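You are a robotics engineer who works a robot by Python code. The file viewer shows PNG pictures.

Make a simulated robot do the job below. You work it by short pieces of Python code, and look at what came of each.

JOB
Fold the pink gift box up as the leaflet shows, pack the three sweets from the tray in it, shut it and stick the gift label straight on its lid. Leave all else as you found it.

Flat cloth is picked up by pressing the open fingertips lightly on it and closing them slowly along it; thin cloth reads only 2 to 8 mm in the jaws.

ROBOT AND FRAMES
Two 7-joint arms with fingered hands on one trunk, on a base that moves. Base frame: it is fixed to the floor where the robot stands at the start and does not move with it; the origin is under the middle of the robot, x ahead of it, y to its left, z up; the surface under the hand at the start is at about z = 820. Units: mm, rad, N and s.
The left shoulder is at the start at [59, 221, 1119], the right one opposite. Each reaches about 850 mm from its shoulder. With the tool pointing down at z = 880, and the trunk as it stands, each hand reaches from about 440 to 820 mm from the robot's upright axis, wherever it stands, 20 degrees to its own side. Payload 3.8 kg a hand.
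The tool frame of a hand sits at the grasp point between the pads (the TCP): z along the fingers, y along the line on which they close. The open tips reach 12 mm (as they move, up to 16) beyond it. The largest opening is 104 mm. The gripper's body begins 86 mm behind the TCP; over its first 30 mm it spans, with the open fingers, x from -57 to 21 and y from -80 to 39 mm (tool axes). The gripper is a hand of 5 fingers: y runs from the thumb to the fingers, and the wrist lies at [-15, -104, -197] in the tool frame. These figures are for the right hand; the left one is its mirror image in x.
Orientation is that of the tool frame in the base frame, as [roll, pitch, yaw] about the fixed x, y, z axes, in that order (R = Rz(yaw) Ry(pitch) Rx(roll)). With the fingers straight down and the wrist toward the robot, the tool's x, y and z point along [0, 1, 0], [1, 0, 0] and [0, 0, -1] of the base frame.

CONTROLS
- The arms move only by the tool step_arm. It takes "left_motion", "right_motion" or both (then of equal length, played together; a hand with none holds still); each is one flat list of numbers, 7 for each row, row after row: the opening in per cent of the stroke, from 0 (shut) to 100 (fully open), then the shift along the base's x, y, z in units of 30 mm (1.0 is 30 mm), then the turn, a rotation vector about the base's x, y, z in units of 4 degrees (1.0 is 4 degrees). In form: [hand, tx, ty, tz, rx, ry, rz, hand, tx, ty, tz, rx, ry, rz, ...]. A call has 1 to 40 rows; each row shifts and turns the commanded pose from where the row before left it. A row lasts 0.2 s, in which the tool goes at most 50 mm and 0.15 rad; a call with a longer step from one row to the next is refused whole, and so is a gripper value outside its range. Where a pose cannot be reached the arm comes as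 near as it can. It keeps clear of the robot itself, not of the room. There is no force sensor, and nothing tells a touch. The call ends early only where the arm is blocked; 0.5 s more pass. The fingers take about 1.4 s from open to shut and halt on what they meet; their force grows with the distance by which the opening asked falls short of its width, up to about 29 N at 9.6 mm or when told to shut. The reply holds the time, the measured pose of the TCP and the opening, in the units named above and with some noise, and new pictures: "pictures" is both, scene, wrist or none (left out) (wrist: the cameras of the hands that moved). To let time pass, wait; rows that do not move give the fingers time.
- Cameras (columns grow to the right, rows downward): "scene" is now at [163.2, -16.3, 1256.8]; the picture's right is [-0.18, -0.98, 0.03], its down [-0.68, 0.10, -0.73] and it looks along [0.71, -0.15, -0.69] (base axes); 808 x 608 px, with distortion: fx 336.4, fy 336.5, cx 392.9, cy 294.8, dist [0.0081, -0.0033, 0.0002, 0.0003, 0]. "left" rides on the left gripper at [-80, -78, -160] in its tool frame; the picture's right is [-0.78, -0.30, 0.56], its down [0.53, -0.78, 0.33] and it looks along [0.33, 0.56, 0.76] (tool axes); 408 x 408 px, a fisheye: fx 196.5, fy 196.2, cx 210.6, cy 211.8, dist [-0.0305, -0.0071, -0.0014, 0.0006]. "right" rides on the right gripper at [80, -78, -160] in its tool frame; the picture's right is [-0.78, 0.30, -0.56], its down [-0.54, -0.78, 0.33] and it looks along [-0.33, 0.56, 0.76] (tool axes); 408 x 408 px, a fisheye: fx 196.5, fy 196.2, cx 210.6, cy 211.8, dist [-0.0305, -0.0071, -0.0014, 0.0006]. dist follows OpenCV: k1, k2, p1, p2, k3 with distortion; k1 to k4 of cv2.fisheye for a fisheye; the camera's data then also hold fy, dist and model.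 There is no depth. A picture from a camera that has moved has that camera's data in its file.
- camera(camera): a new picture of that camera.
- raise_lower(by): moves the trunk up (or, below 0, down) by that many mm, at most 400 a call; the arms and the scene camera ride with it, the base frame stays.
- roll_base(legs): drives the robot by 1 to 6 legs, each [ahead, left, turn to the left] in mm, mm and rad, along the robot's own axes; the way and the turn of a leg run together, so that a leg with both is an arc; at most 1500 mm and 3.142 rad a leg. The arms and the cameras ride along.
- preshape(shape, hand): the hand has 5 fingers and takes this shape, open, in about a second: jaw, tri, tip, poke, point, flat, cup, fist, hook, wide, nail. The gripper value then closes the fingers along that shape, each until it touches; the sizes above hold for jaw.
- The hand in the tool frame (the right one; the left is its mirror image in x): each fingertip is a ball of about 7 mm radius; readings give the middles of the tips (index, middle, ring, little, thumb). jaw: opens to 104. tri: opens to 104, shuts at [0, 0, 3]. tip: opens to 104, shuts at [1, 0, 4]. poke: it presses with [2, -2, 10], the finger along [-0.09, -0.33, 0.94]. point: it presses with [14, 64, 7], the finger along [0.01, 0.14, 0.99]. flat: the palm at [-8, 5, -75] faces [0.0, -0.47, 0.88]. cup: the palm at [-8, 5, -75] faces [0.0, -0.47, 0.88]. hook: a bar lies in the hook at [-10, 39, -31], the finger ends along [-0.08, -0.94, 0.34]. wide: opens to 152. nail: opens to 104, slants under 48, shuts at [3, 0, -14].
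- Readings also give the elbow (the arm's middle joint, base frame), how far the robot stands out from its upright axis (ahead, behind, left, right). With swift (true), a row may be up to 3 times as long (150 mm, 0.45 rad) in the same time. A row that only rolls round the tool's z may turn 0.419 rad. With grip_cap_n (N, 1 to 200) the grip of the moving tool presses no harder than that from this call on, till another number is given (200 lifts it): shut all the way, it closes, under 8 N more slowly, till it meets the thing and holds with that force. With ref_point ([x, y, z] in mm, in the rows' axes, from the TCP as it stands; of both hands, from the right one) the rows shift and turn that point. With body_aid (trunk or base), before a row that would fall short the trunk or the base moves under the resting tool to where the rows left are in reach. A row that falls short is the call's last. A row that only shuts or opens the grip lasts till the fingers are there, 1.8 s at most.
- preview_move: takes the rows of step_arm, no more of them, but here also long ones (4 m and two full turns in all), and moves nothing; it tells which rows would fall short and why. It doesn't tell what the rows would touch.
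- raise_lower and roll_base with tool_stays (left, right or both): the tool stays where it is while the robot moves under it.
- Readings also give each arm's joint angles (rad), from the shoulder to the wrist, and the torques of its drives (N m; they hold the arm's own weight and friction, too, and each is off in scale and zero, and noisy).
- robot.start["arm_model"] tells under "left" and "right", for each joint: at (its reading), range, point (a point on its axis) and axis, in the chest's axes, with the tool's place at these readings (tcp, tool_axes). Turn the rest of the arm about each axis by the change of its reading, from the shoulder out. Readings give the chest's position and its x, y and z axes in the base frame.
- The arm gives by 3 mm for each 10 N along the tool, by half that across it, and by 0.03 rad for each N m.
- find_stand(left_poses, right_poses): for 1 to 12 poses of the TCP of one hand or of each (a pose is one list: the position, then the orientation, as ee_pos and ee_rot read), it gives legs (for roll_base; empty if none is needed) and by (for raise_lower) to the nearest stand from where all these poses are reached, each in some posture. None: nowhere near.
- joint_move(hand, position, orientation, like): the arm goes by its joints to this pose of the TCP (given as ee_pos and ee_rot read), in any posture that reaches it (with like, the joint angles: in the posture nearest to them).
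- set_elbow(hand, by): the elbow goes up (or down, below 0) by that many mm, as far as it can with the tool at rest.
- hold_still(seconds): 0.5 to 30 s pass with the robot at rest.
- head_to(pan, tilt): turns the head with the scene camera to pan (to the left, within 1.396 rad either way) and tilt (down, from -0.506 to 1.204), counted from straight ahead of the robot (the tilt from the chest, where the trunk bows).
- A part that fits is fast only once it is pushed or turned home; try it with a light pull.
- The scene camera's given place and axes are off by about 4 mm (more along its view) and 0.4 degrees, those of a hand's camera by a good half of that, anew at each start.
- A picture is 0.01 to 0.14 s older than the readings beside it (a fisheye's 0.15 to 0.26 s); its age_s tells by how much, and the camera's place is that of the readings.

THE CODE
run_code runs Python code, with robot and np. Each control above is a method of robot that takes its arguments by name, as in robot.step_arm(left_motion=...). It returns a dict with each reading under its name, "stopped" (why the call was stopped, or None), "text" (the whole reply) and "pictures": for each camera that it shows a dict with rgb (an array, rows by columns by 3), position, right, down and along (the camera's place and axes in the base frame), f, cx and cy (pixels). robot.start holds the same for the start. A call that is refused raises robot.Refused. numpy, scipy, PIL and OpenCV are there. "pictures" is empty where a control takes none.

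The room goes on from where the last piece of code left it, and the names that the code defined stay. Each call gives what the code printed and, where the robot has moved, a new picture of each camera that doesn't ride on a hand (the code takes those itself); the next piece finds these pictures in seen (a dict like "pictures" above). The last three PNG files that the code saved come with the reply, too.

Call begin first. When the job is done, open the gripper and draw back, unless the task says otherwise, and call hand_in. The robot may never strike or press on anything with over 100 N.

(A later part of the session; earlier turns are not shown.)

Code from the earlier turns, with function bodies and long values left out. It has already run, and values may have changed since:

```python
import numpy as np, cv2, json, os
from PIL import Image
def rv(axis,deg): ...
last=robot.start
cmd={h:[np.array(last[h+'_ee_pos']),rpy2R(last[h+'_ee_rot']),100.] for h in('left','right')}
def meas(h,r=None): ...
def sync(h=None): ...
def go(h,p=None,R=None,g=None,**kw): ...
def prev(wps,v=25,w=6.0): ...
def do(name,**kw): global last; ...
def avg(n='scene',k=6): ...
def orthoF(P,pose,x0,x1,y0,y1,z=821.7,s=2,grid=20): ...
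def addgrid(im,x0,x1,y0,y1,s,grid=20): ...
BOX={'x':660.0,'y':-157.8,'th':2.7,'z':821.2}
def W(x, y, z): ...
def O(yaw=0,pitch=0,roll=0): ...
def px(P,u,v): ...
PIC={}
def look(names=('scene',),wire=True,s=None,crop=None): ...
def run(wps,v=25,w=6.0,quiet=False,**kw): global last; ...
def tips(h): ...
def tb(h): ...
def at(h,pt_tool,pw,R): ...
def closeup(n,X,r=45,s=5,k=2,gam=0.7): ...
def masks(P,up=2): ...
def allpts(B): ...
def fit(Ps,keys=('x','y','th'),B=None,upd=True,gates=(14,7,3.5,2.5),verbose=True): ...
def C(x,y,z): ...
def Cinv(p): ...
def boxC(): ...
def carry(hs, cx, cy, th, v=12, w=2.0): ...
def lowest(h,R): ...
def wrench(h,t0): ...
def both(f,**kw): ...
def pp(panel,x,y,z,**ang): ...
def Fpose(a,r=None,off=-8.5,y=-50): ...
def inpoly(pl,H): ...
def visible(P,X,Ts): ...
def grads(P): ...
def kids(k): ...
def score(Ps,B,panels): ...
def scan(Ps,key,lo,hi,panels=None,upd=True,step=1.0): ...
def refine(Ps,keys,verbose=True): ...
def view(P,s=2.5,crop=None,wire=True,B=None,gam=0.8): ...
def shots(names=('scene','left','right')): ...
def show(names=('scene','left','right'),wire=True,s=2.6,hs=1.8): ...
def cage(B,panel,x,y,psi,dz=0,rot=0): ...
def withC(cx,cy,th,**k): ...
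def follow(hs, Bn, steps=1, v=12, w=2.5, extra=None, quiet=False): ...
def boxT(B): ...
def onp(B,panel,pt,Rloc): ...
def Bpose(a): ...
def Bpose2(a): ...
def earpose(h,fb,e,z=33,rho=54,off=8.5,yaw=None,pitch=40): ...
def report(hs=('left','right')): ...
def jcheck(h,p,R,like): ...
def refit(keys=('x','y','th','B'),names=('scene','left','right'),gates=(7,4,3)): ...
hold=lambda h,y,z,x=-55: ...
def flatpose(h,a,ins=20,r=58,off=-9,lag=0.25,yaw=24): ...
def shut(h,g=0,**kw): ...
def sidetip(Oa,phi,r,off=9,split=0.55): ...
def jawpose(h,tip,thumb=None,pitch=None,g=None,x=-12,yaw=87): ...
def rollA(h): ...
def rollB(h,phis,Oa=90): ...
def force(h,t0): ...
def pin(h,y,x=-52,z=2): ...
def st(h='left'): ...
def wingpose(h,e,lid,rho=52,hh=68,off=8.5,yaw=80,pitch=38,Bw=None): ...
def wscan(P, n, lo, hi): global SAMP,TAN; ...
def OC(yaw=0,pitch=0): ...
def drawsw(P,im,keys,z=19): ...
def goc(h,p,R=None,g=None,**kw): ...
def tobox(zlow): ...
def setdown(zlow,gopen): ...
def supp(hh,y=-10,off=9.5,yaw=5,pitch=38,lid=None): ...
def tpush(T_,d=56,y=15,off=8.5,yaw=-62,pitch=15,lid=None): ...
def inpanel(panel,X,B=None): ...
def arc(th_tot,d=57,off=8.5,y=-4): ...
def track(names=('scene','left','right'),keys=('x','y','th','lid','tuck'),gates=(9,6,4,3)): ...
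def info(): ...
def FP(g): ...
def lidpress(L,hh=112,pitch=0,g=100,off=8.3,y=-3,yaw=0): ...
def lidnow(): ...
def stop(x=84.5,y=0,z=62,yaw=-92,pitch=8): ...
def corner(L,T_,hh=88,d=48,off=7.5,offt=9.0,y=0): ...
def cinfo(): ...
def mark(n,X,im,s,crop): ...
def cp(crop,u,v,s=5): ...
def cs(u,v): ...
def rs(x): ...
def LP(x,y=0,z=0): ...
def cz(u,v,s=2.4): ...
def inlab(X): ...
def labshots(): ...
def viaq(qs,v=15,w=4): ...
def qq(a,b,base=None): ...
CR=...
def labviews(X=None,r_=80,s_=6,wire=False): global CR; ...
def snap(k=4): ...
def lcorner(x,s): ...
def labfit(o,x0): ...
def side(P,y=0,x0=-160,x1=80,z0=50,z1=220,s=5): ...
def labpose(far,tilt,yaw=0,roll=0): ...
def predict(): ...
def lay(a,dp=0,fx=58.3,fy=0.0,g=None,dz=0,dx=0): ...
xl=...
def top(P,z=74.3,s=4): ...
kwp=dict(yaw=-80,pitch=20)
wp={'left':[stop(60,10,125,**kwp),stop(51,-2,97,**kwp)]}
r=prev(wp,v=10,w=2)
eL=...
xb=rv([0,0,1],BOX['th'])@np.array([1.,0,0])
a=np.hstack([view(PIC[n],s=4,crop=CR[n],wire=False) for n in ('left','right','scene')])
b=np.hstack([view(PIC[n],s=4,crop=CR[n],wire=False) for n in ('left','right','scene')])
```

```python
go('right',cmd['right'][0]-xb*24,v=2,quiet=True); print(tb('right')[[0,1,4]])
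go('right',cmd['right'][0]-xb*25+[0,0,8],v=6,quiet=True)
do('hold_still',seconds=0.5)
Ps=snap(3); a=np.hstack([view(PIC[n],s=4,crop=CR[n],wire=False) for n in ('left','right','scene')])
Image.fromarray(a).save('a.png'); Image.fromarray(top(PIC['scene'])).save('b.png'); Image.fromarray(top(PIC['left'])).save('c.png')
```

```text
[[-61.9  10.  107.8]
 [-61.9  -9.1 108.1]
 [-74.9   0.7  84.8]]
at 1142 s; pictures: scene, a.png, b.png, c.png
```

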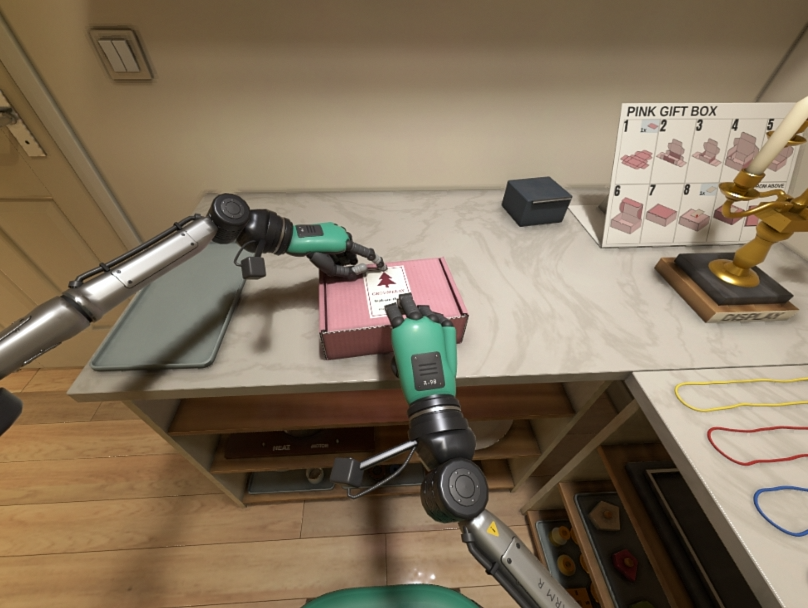

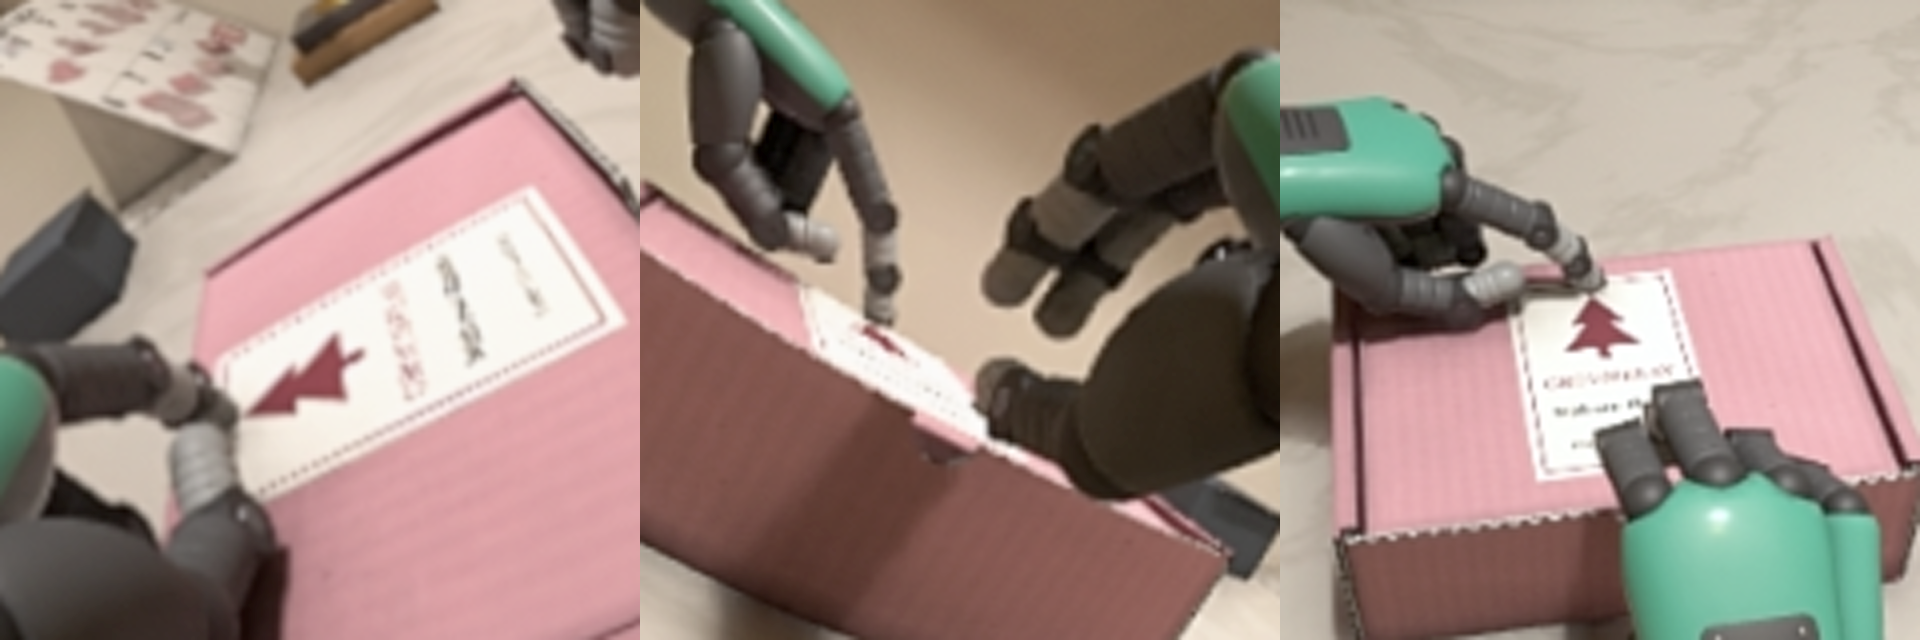

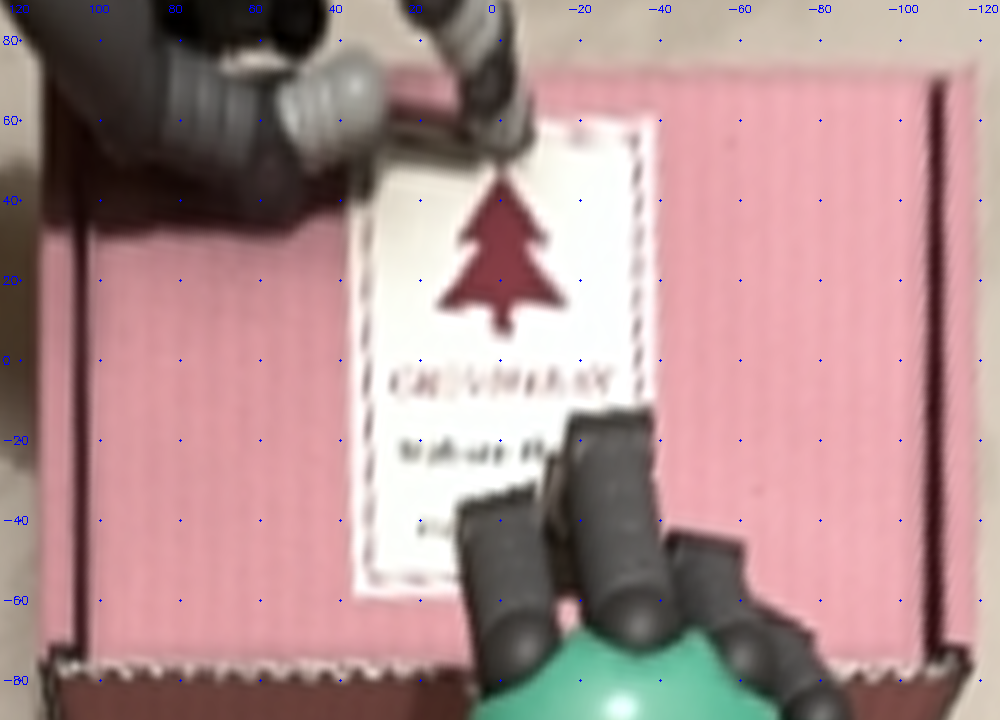

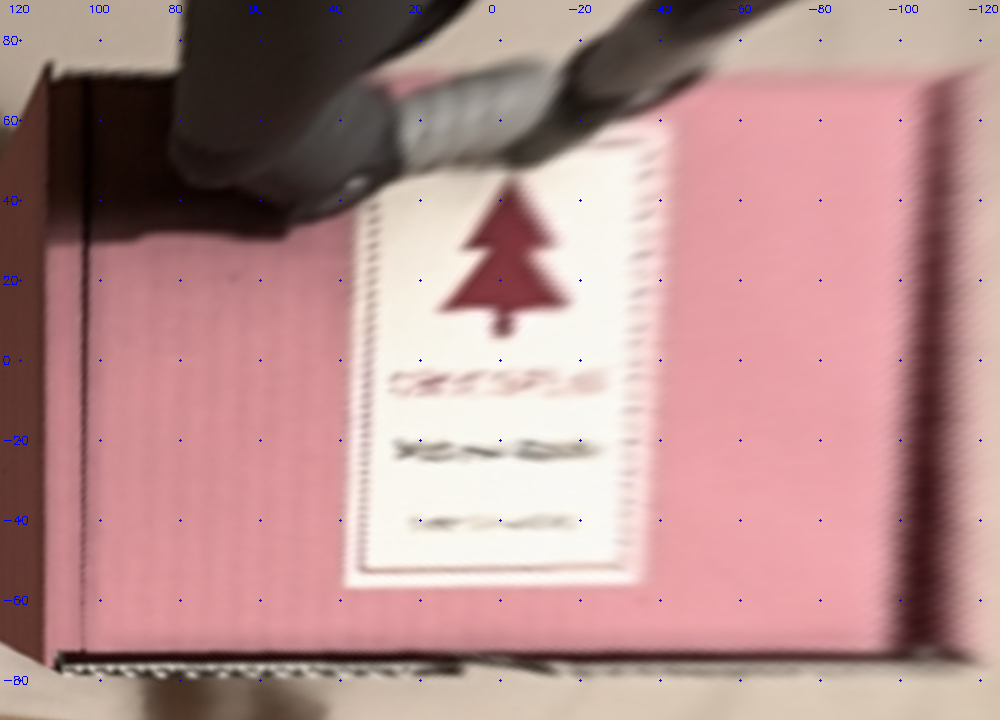

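```python
wp={'right':[(cmd['right'][0]+[0,0,45],None,30),(W(-70,-190,170),O(10,45),60)]}
r=prev(wp,v=15,w=4)
assert 'every row is in reach' in r['text']
run(wp,v=15,w=4)
def zc(x): return 82.8-(51-x)*0.026
def lp(x,y,z):
    p,R,_=stop(x,y,z,**kwp); return (p-np.array([0,0.8,-1.3]),R,None)
def dab(x,y,depth=6.5):
    run({'left':[lp(x,y,zc(x)+9)]},v=12,quiet=True)
    run({'left':[lp(x,y,zc(x)+2),lp(x,y,zc(x)-2),lp(x,y,zc(x)-depth)]},v=4,quiet=True)
    t=tb('left')[0]; d=(meas('left')[0]-cmd['left'][0]).round(1)
    do('hold_still',seconds=0.6)
    run({'left':[lp(x,y,zc(x)+9)]},v=6,quiet=True); print((x,y),t,d)
run({'left':[lp(51,-2,zc(51)+9)]},v=4,quiet=True)
for x,y in ((0,-1),(-44,-1),(44,-1)): dab(x,y)
Ps=snap(3); Image.fromarray(top(PIC['scene'])).save('a.png')
```

```text
every row is in reach
right fingertips at the last pose, as now bent (base frame): [[587.0, -316.0, 997.0], [594.0, -333.0, 998.0], [546.0, -366.0, 1025.0], [544.0, -378.0, 1030.0], [572.0, -331.0, 979.0]]
R dp [-1.5 -0.1  1.7] dr 0.4 w 59.8 q [-0.2  1.2  0.   2.4  0.  -0.5  1.1] elb [ 126 -620 1043]
(0, -1) [ 2.3 -1.5 80.8] [0.7 1.9 2.5]
(-44, -1) [-42.5   0.3  77.5] [0.6 2.3 1.1]
(44, -1) [45.2  0.1 79.3] [0.6 2.3 1.3]
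at 1161 s; pictures: scene, a.png
```

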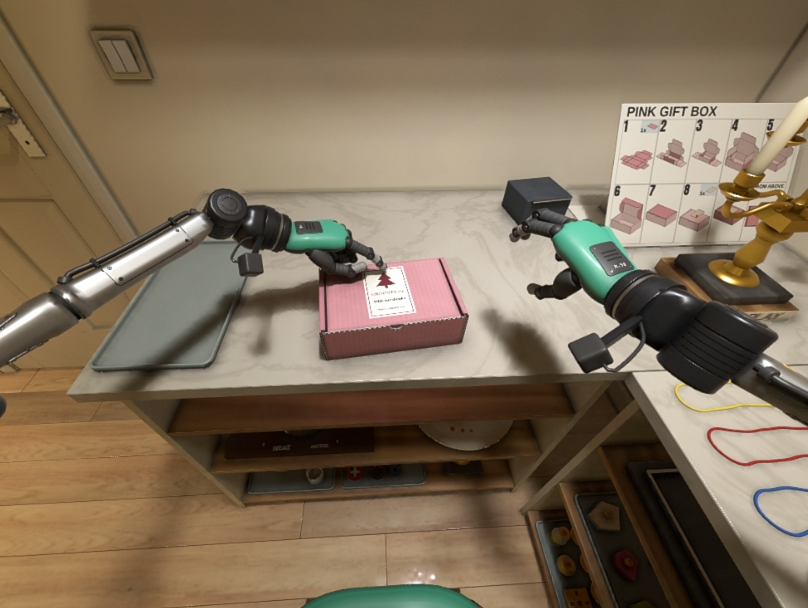

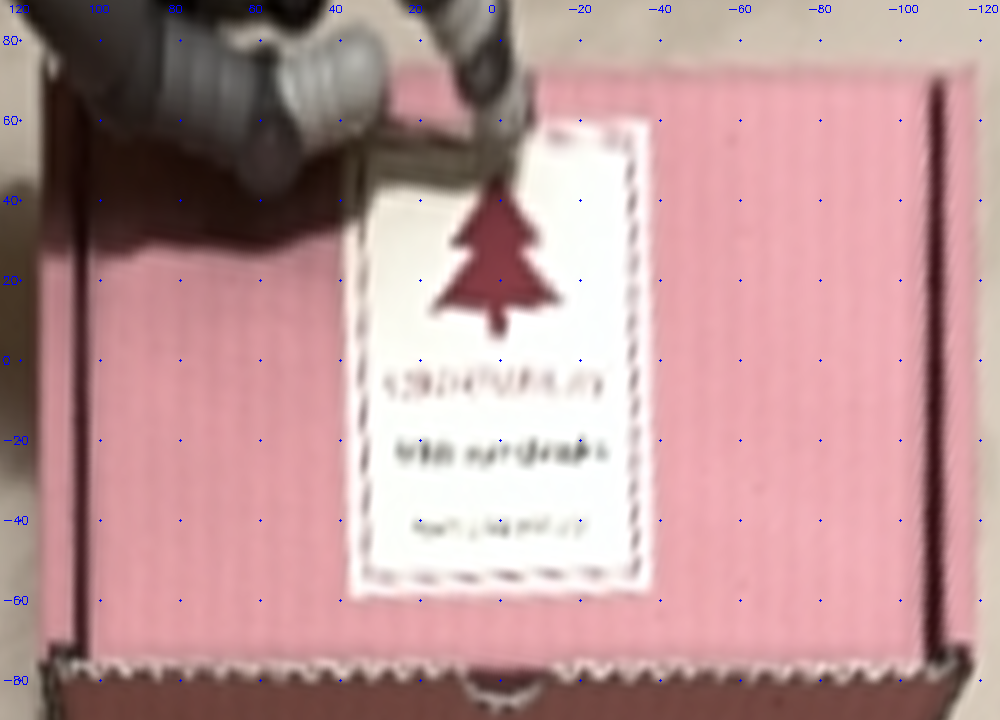

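```python
def dab(x,y,depth=12,hold=1.0):
    run({'left':[lp(x,y,zc(x)+9)]},v=12,quiet=True)
    run({'left':[lp(x,y,zc(x)+2),lp(x,y,zc(x)-3),lp(x,y,zc(x)-depth)]},v=4,quiet=True)
    t=tb('left')[0]; d=(meas('left')[0]-cmd['left'][0]).round(1)
    do('hold_still',seconds=hold)
    run({'left':[lp(x,y,zc(x)-3),lp(x,y,zc(x)+9)]},v=5,quiet=True); print((x,y),t,d)
dab(0,0)
Ps=snap(3); a=top(PIC['scene'])
for x,y in ((-22,0),(-45,0),(22,0),(45,0)): dab(x,y)
Ps=snap(3); Image.fromarray(np.vstack([a,top(PIC['scene'])])).save('a.png')
```

```text
(0, 0) [ 0.9 -0.9 78.3] [-0.3  1.6  4.4]
(-22, 0) [-21.8  -0.5  77.7] [-0.2  1.8  5. ]
(-45, 0) [-44.8  -1.4  77.2] [-0.3  1.1  5.2]
(22, 0) [21.8 -0.6 79.3] [-0.6  1.3  5.9]
(45, 0) [46.3 -1.3 79.1] [0.5 1.6 4.1]
at 1189 s; pictures: scene, a.png
```

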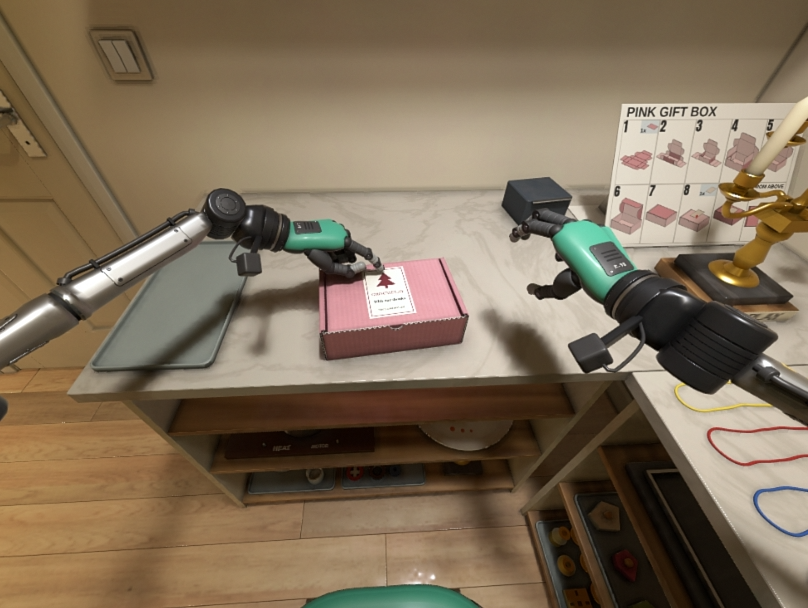

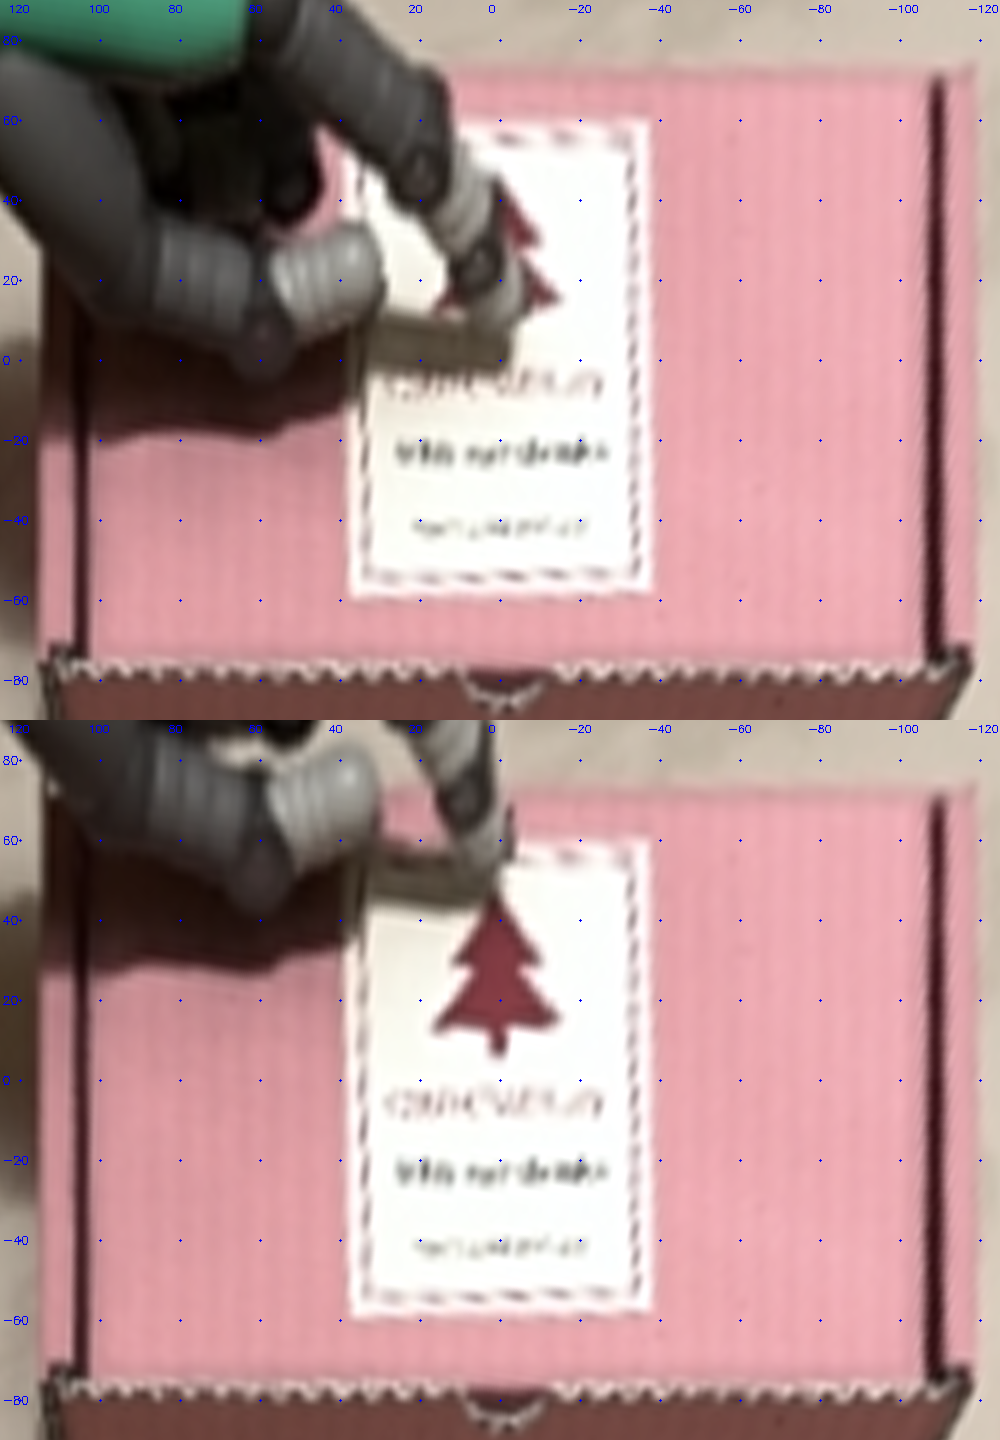

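```python
for x,y in ((47,-27),(22,-27),(0,-27),(-22,-27),(-47,-27),(-47,28),(-22,28),(0,28),(22,28),(47,28)): dab(x,y,hold=0.7)
run({'left':[stop(60,60,150,yaw=-80,pitch=15)]},v=12,w=3)
Ps=snap(4); fit(Ps,keys=('x','y','th'),gates=(4,3)); Image.fromarray(top(PIC['scene'])).save('a.png'); Image.fromarray(top(PIC['left'],z=73)).save('b.png')
```

```text
(47, -27) [ 48.4 -27.5  80.2] [0.6 1.6 5.5]
(22, -27) [ 23.  -26.8  79. ] [0.4 2.  5.8]
(0, -27) [  0.6 -27.   80. ] [-0.5  1.6  6.1]
(-22, -27) [-21.4 -28.3  78. ] [-0.1  1.5  4.5]
(-47, -27) [-45.9 -28.4  75.9] [0.3 1.2 3.7]
(-47, 28) [-45.7  27.4  77.7] [0.7 2.8 5.2]
(-22, 28) [-20.2  27.8  78.4] [0.6 2.6 5.2]
(0, 28) [-0.9 27.3 77.8] [-1.   1.3  4.5]
(22, 28) [23.4 27.8 79.1] [0.3 1.6 5.2]
(47, 28) [49.  27.9 78.3] [0.7 3.1 4. ]
L dp [ 0.3  1.9 -0.4] dr 0.3 w 96.1 q [ 1.3  0.7 -1.1  1.3  1.9 -1.1 -0.9] elb [ 322  265 1087]
fit {'x': '619.3±0.1', 'y': '-129.7±0.2', 'th': '8.6±0.1'} n [263, 177, 218] rms 0.67
at 1242 s; pictures: scene, a.png, b.png
```

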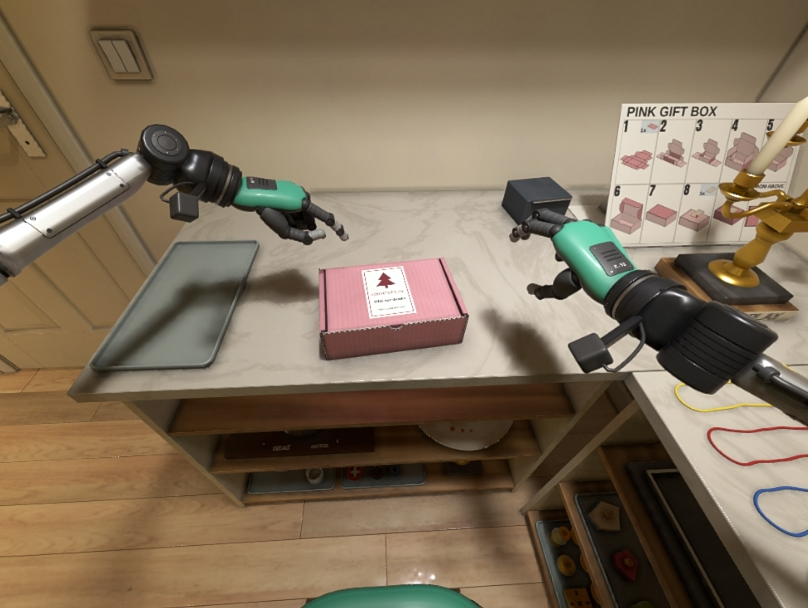

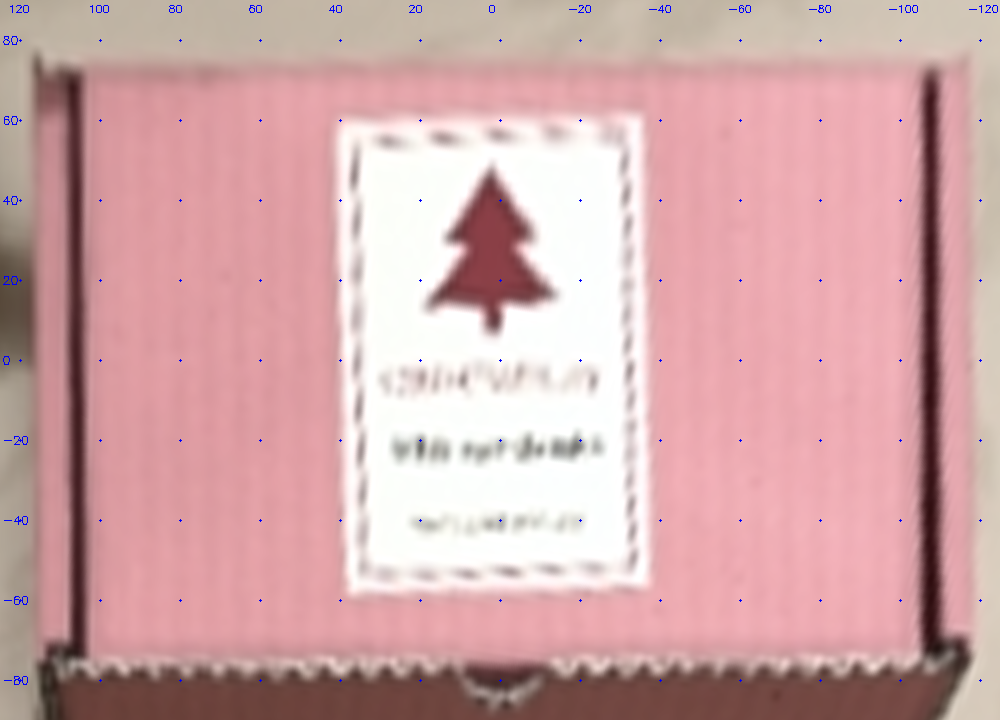

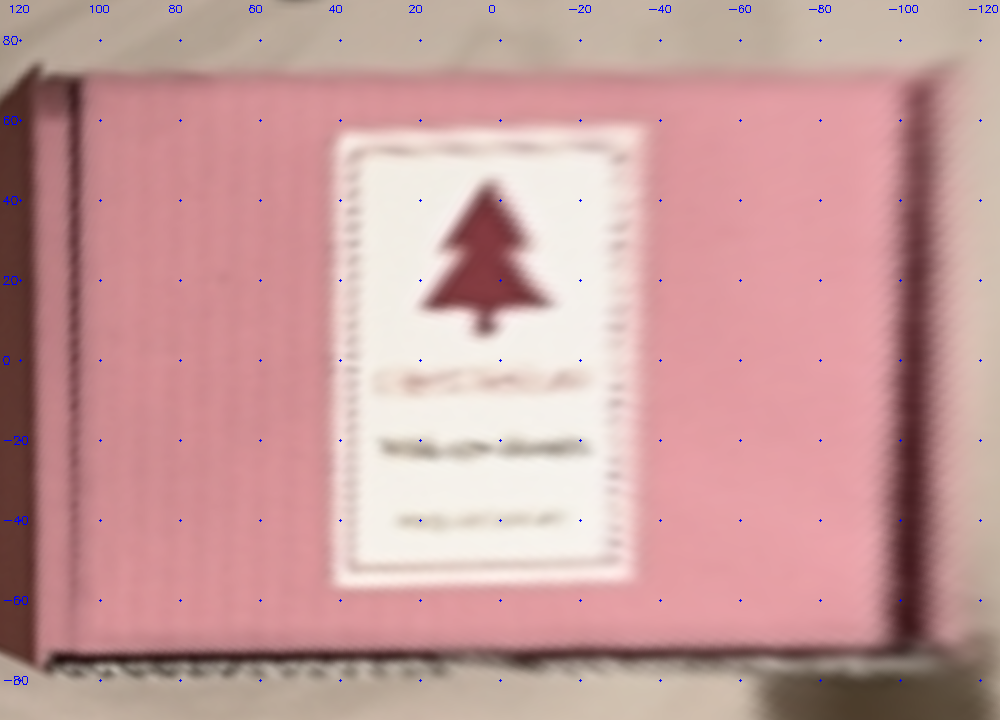

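```python
Rs=O(75,28); ft=np.array([0,6.8+0.52*60,4])
wp={'right':[(at('right',ft,W(-10,-160,120),Rs),Rs,60),(at('right',ft,W(0,-140,58),Rs),Rs,60),(at('right',ft,W(0,-127,56),Rs),Rs,60)]}
r=prev(wp,v=12,w=4)
if 'every row is in reach' in r['text']:
    run(wp,v=10,w=4); print(tb('right')[[0,1,4]])
    run({'left':[lp(10,12,zc(10)+25),lp(0,8,zc(0)+9)]},v=12,w=3,quiet=True)
    Ps=snap(3); a=top(PIC['scene'])
    run({'left':[lp(0,8,zc(0)+2),lp(0,8,zc(0)-5.5)]},v=3,quiet=True); print(tb('left')[0],(meas('left')[0]-cmd['left'][0]).round(1))
    run({'left':[lp(0,-6,zc(0)-5.5)]},v=1.5,quiet=True); print(tb('left')[0],(meas('left')[0]-cmd['left'][0]).round(1))
    run({'left':[lp(0,-4,zc(0)+9),lp(0,8,zc(0)+9)]},v=4,quiet=True)
    Ps=snap(3); Image.fromarray(np.vstack([a,top(PIC['scene'])])).save('a.png')
```

```text
every row is in reach
right fingertips at the last pose, as now bent (base frame): [[628.0, -257.0, 877.0], [645.0, -258.0, 877.0], [654.0, -327.0, 908.0], [665.0, -333.0, 914.0], [630.0, -326.0, 842.0]]
R dp [-0.6 -2.2  0. ] dr 0.5 w 59.4 q [-1.2  2.5  0.4  1.2  0.6  1.1  0.9] elb [ 372 -496 1190]
[[  -9.3 -126.5   55.7]
 [   6.7 -132.4   56.2]
 [ -18.6 -195.6   20.1]]
[ 0.8  9.1 78.8] [0.  2.3 1.9]
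[ 1.5 -3.4 80.1] [0.1 3.1 3.1]
at 1258 s; pictures: scene, a.png
```

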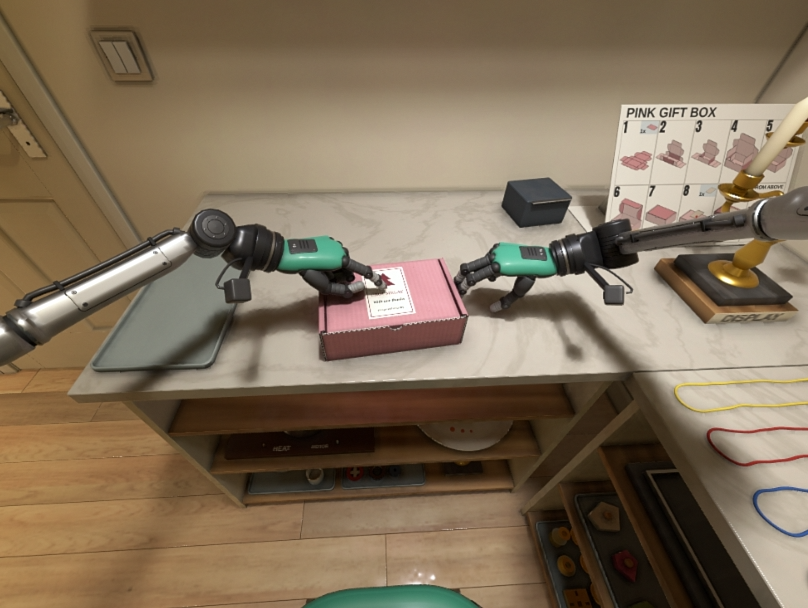

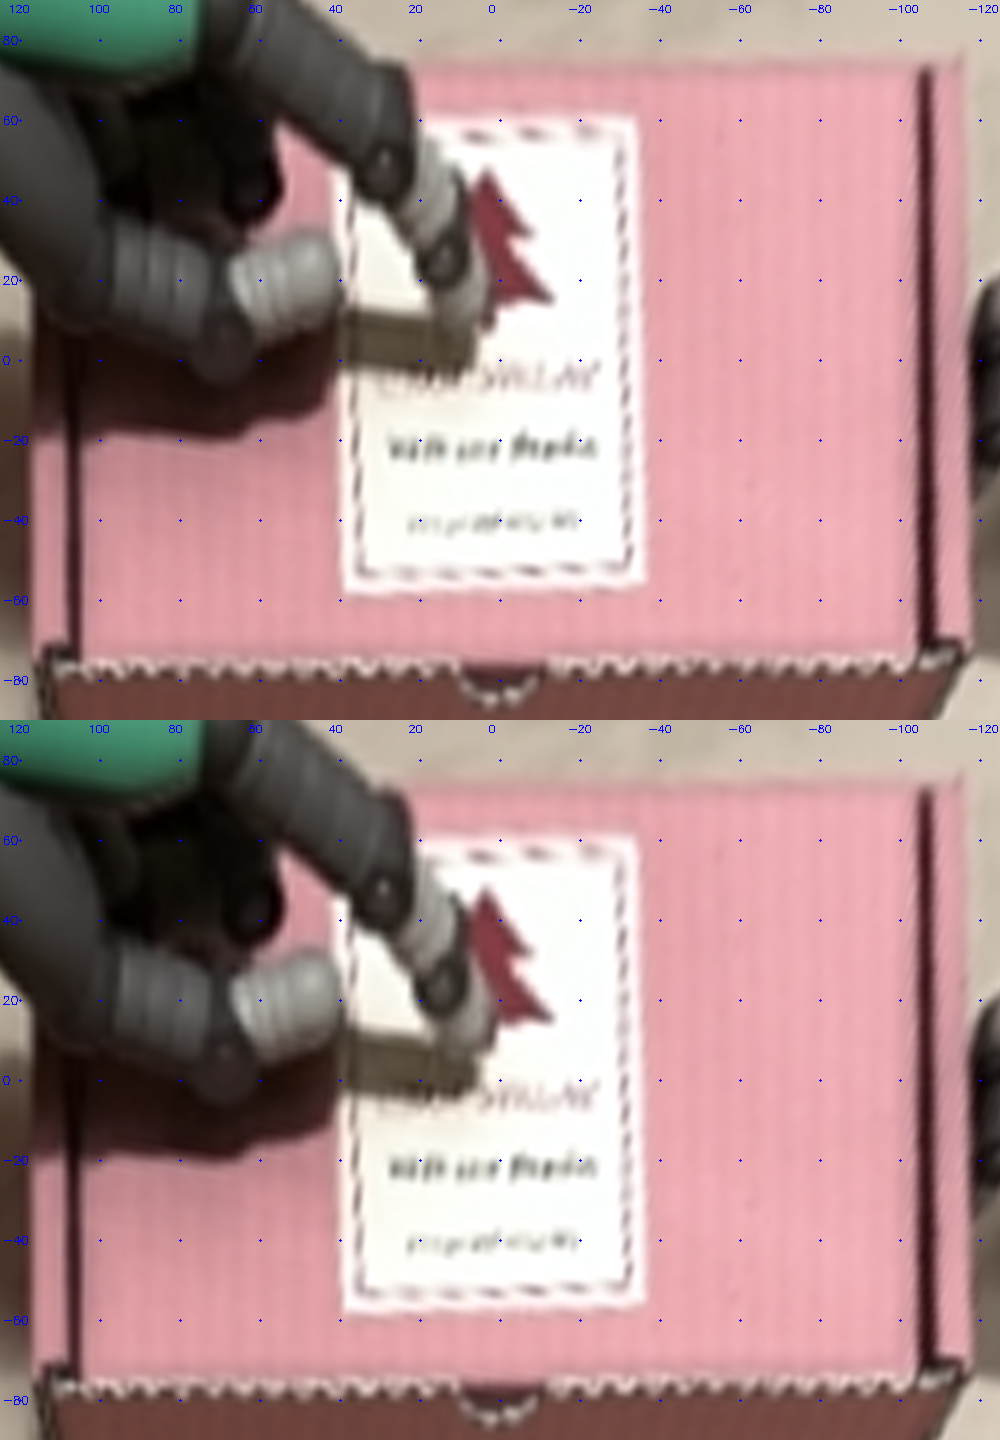

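```python
wp={'right':[(at('right',ft,W(0,-145,62),Rs),Rs,60),(at('right',ft,W(-10,-165,130),Rs),Rs,80),(W(-50,-200,190),O(35,30),100)],
    'left':[lp(0,20,120),stop(0,110,170,yaw=-75,pitch=15),stop(-40,190,200,yaw=-60,pitch=15)]}
r=prev(wp,v=12,w=4)
if 'every row is in reach' in r['text']:
    run(wp,v=12,w=4)
    do('preshape',shape='jaw',hand='left'); cmd['left'][2]=100
    do('preshape',shape='jaw',hand='right'); cmd['right'][2]=100
    do('hold_still',seconds=5)
    Ps=snap(4); fit(Ps,keys=('x','y','th'),gates=(4,3)); print(boxC()); show(wire=False,s=3.2,hs=2.2)
```

```text
every row is in reach
left fingertips at the last pose, as now bent (base frame): [[551.0, 55.0, 1017.0], [518.0, 134.0, 1056.0], [527.0, 147.0, 1060.0], [536.0, 155.0, 1064.0], [524.0, 82.0, 1035.0]]
right fingertips at the last pose, as now bent (base frame): [[617.0, -307.0, 1027.0], [630.0, -320.0, 1027.0], [591.0, -379.0, 1056.0], [596.0, -390.0, 1061.0], [575.0, -360.0, 989.0]]
R dp [-1.8 -0.5  1.1] dr 0.3 w 96.8 q [-0.3  2.   0.1  2.   0.6  0.2  1.1] elb [ 207 -606 1274]
L dp [-1.2  2.  -0.4] dr 0.3 w 0.3 q [ 1.2  1.4 -1.   2.   1.9 -0.8 -0.5] elb [ 143  380 1147]
fit {'x': '620.4±0.1', 'y': '-129.3±0.2', 'th': '9.1±0.1'} n [264, 250, 302] rms 0.56
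(array([129.8,  30.4]), 6.4)
at 1272 s; pictures: scene, a.png, b.png
```

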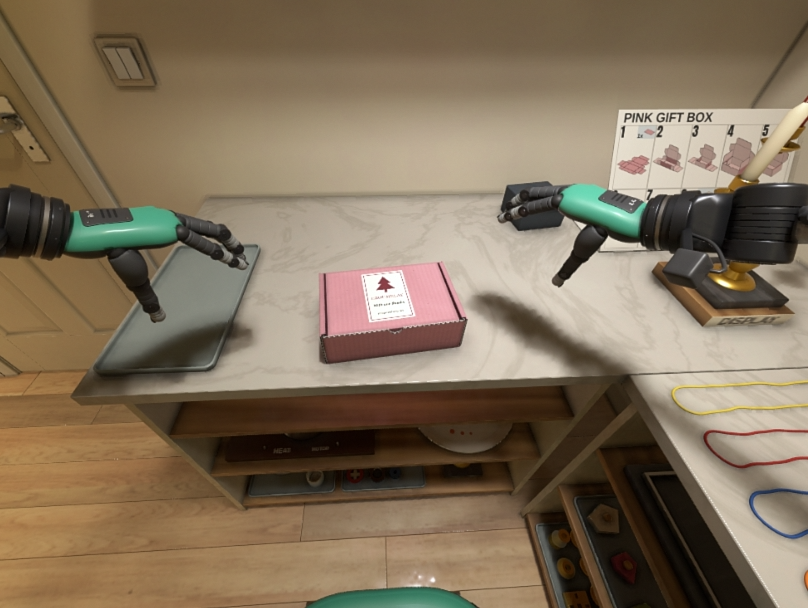

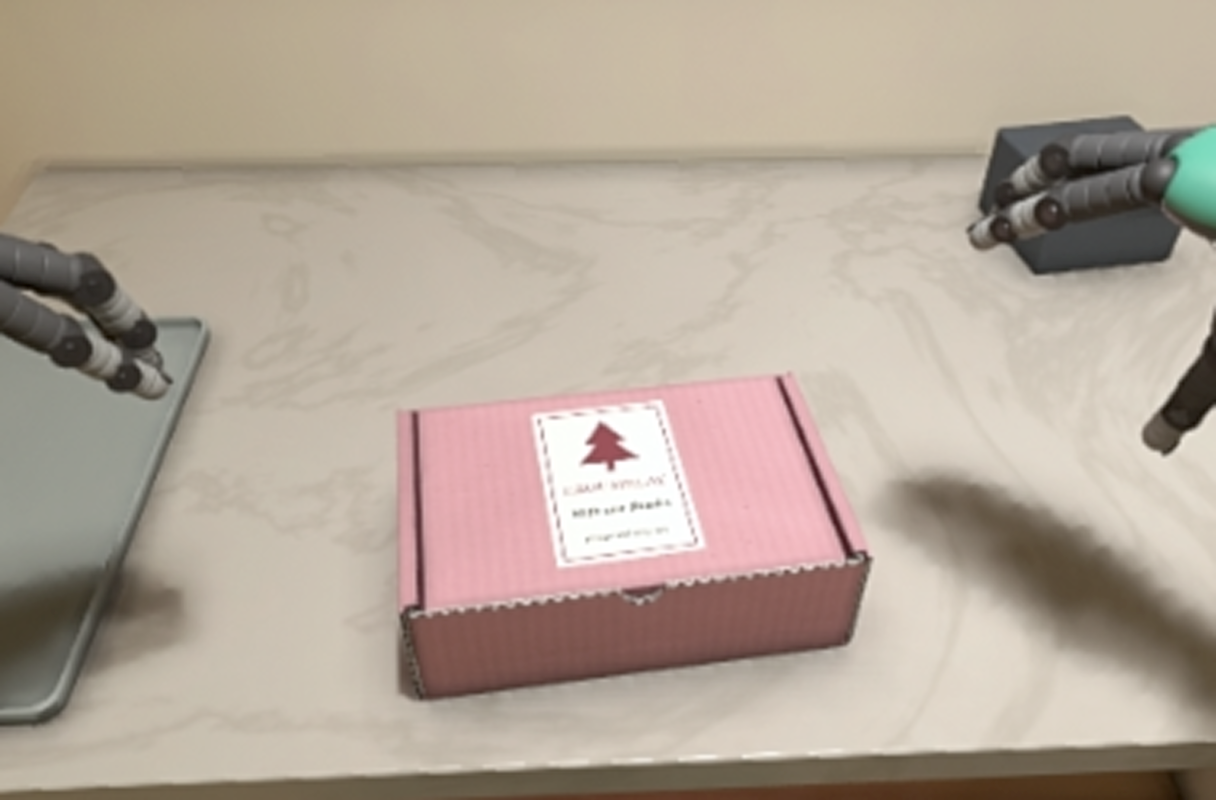

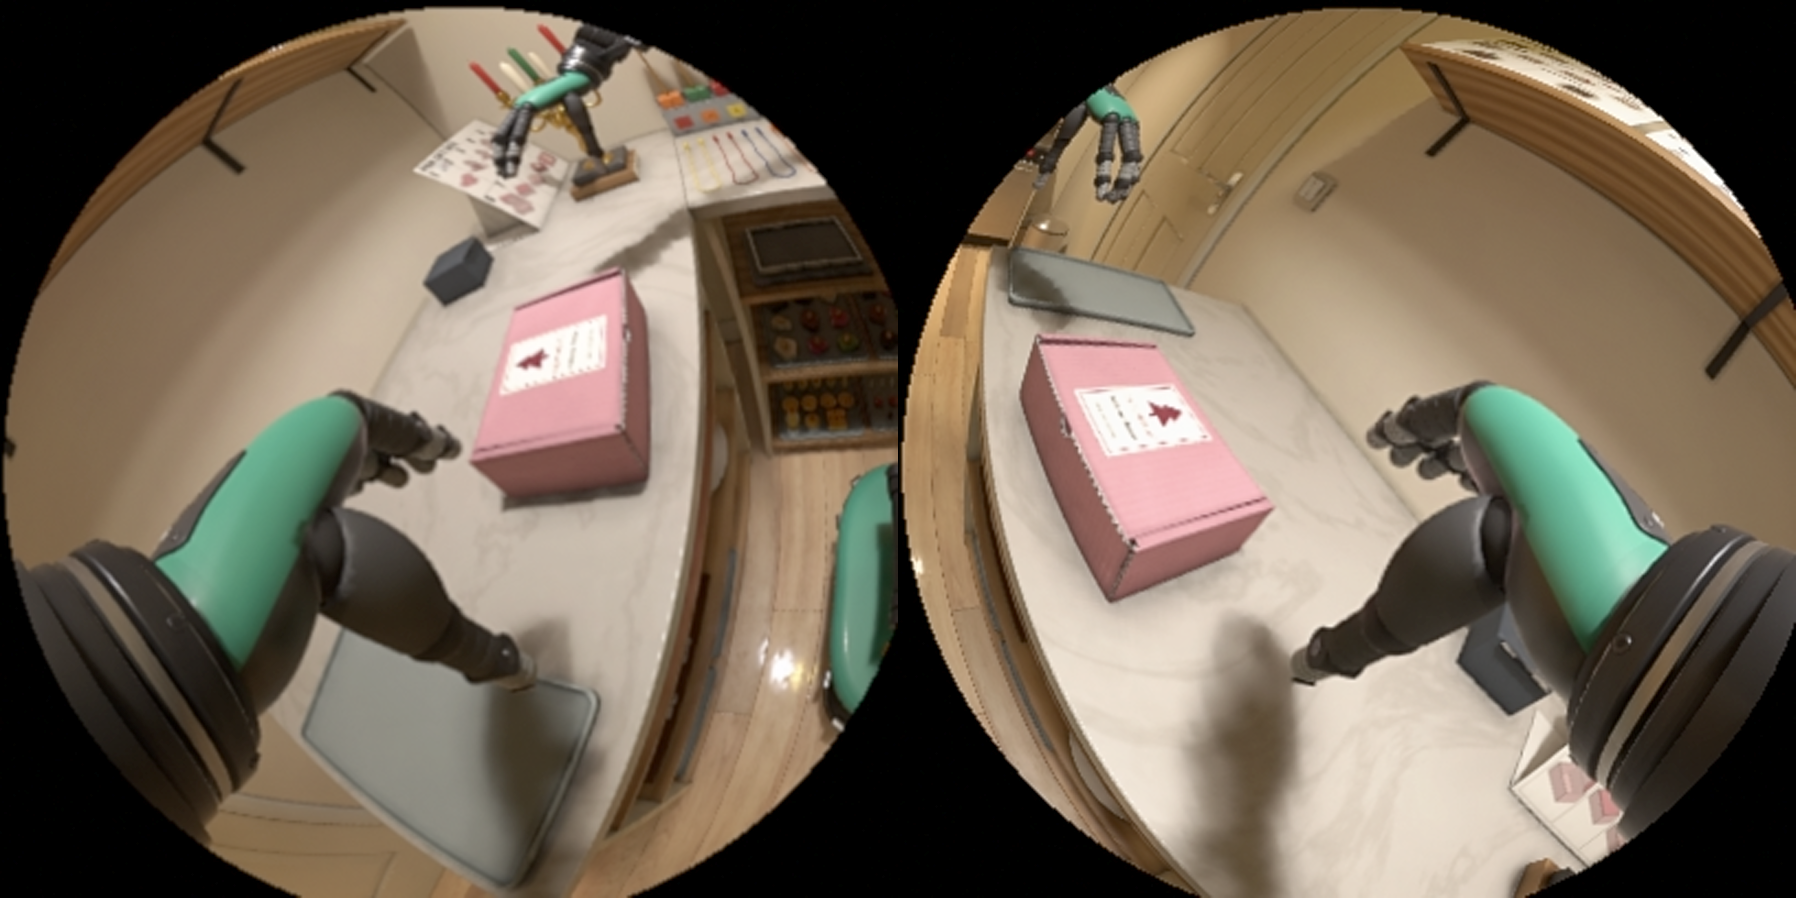

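```python
r=do('roll_base',legs=[[-110,0,0]]); sync()
do('hold_still',seconds=20)
do('head_to',pan=-0.15,tilt=0.62)
S=avg('scene',4); S0=robot.start['pictures']['scene']
import inspect
try:
    S0c=dict(S0)
    for k in S:
        if k not in S0c: S0c[k]=S[k]
    for k in ('position','right','down','along'): S0c[k]=np.array(S0c[k],float)
    ims=[addgrid(orthoF(P,(0,0,0),250,1100,-1000,400,822,0.9),250,1100,-1000,400,0.9,100) for P in (S0c,S)]
    Image.fromarray(np.vstack(ims)).save('a.png')
except Exception as ex: print(ex)
PIC['scene']=S; Image.fromarray(view(S,s=3.2,wire=False)).save('b.png')
```

```text
at 1298 s; pictures: scene, a.png, b.png
```

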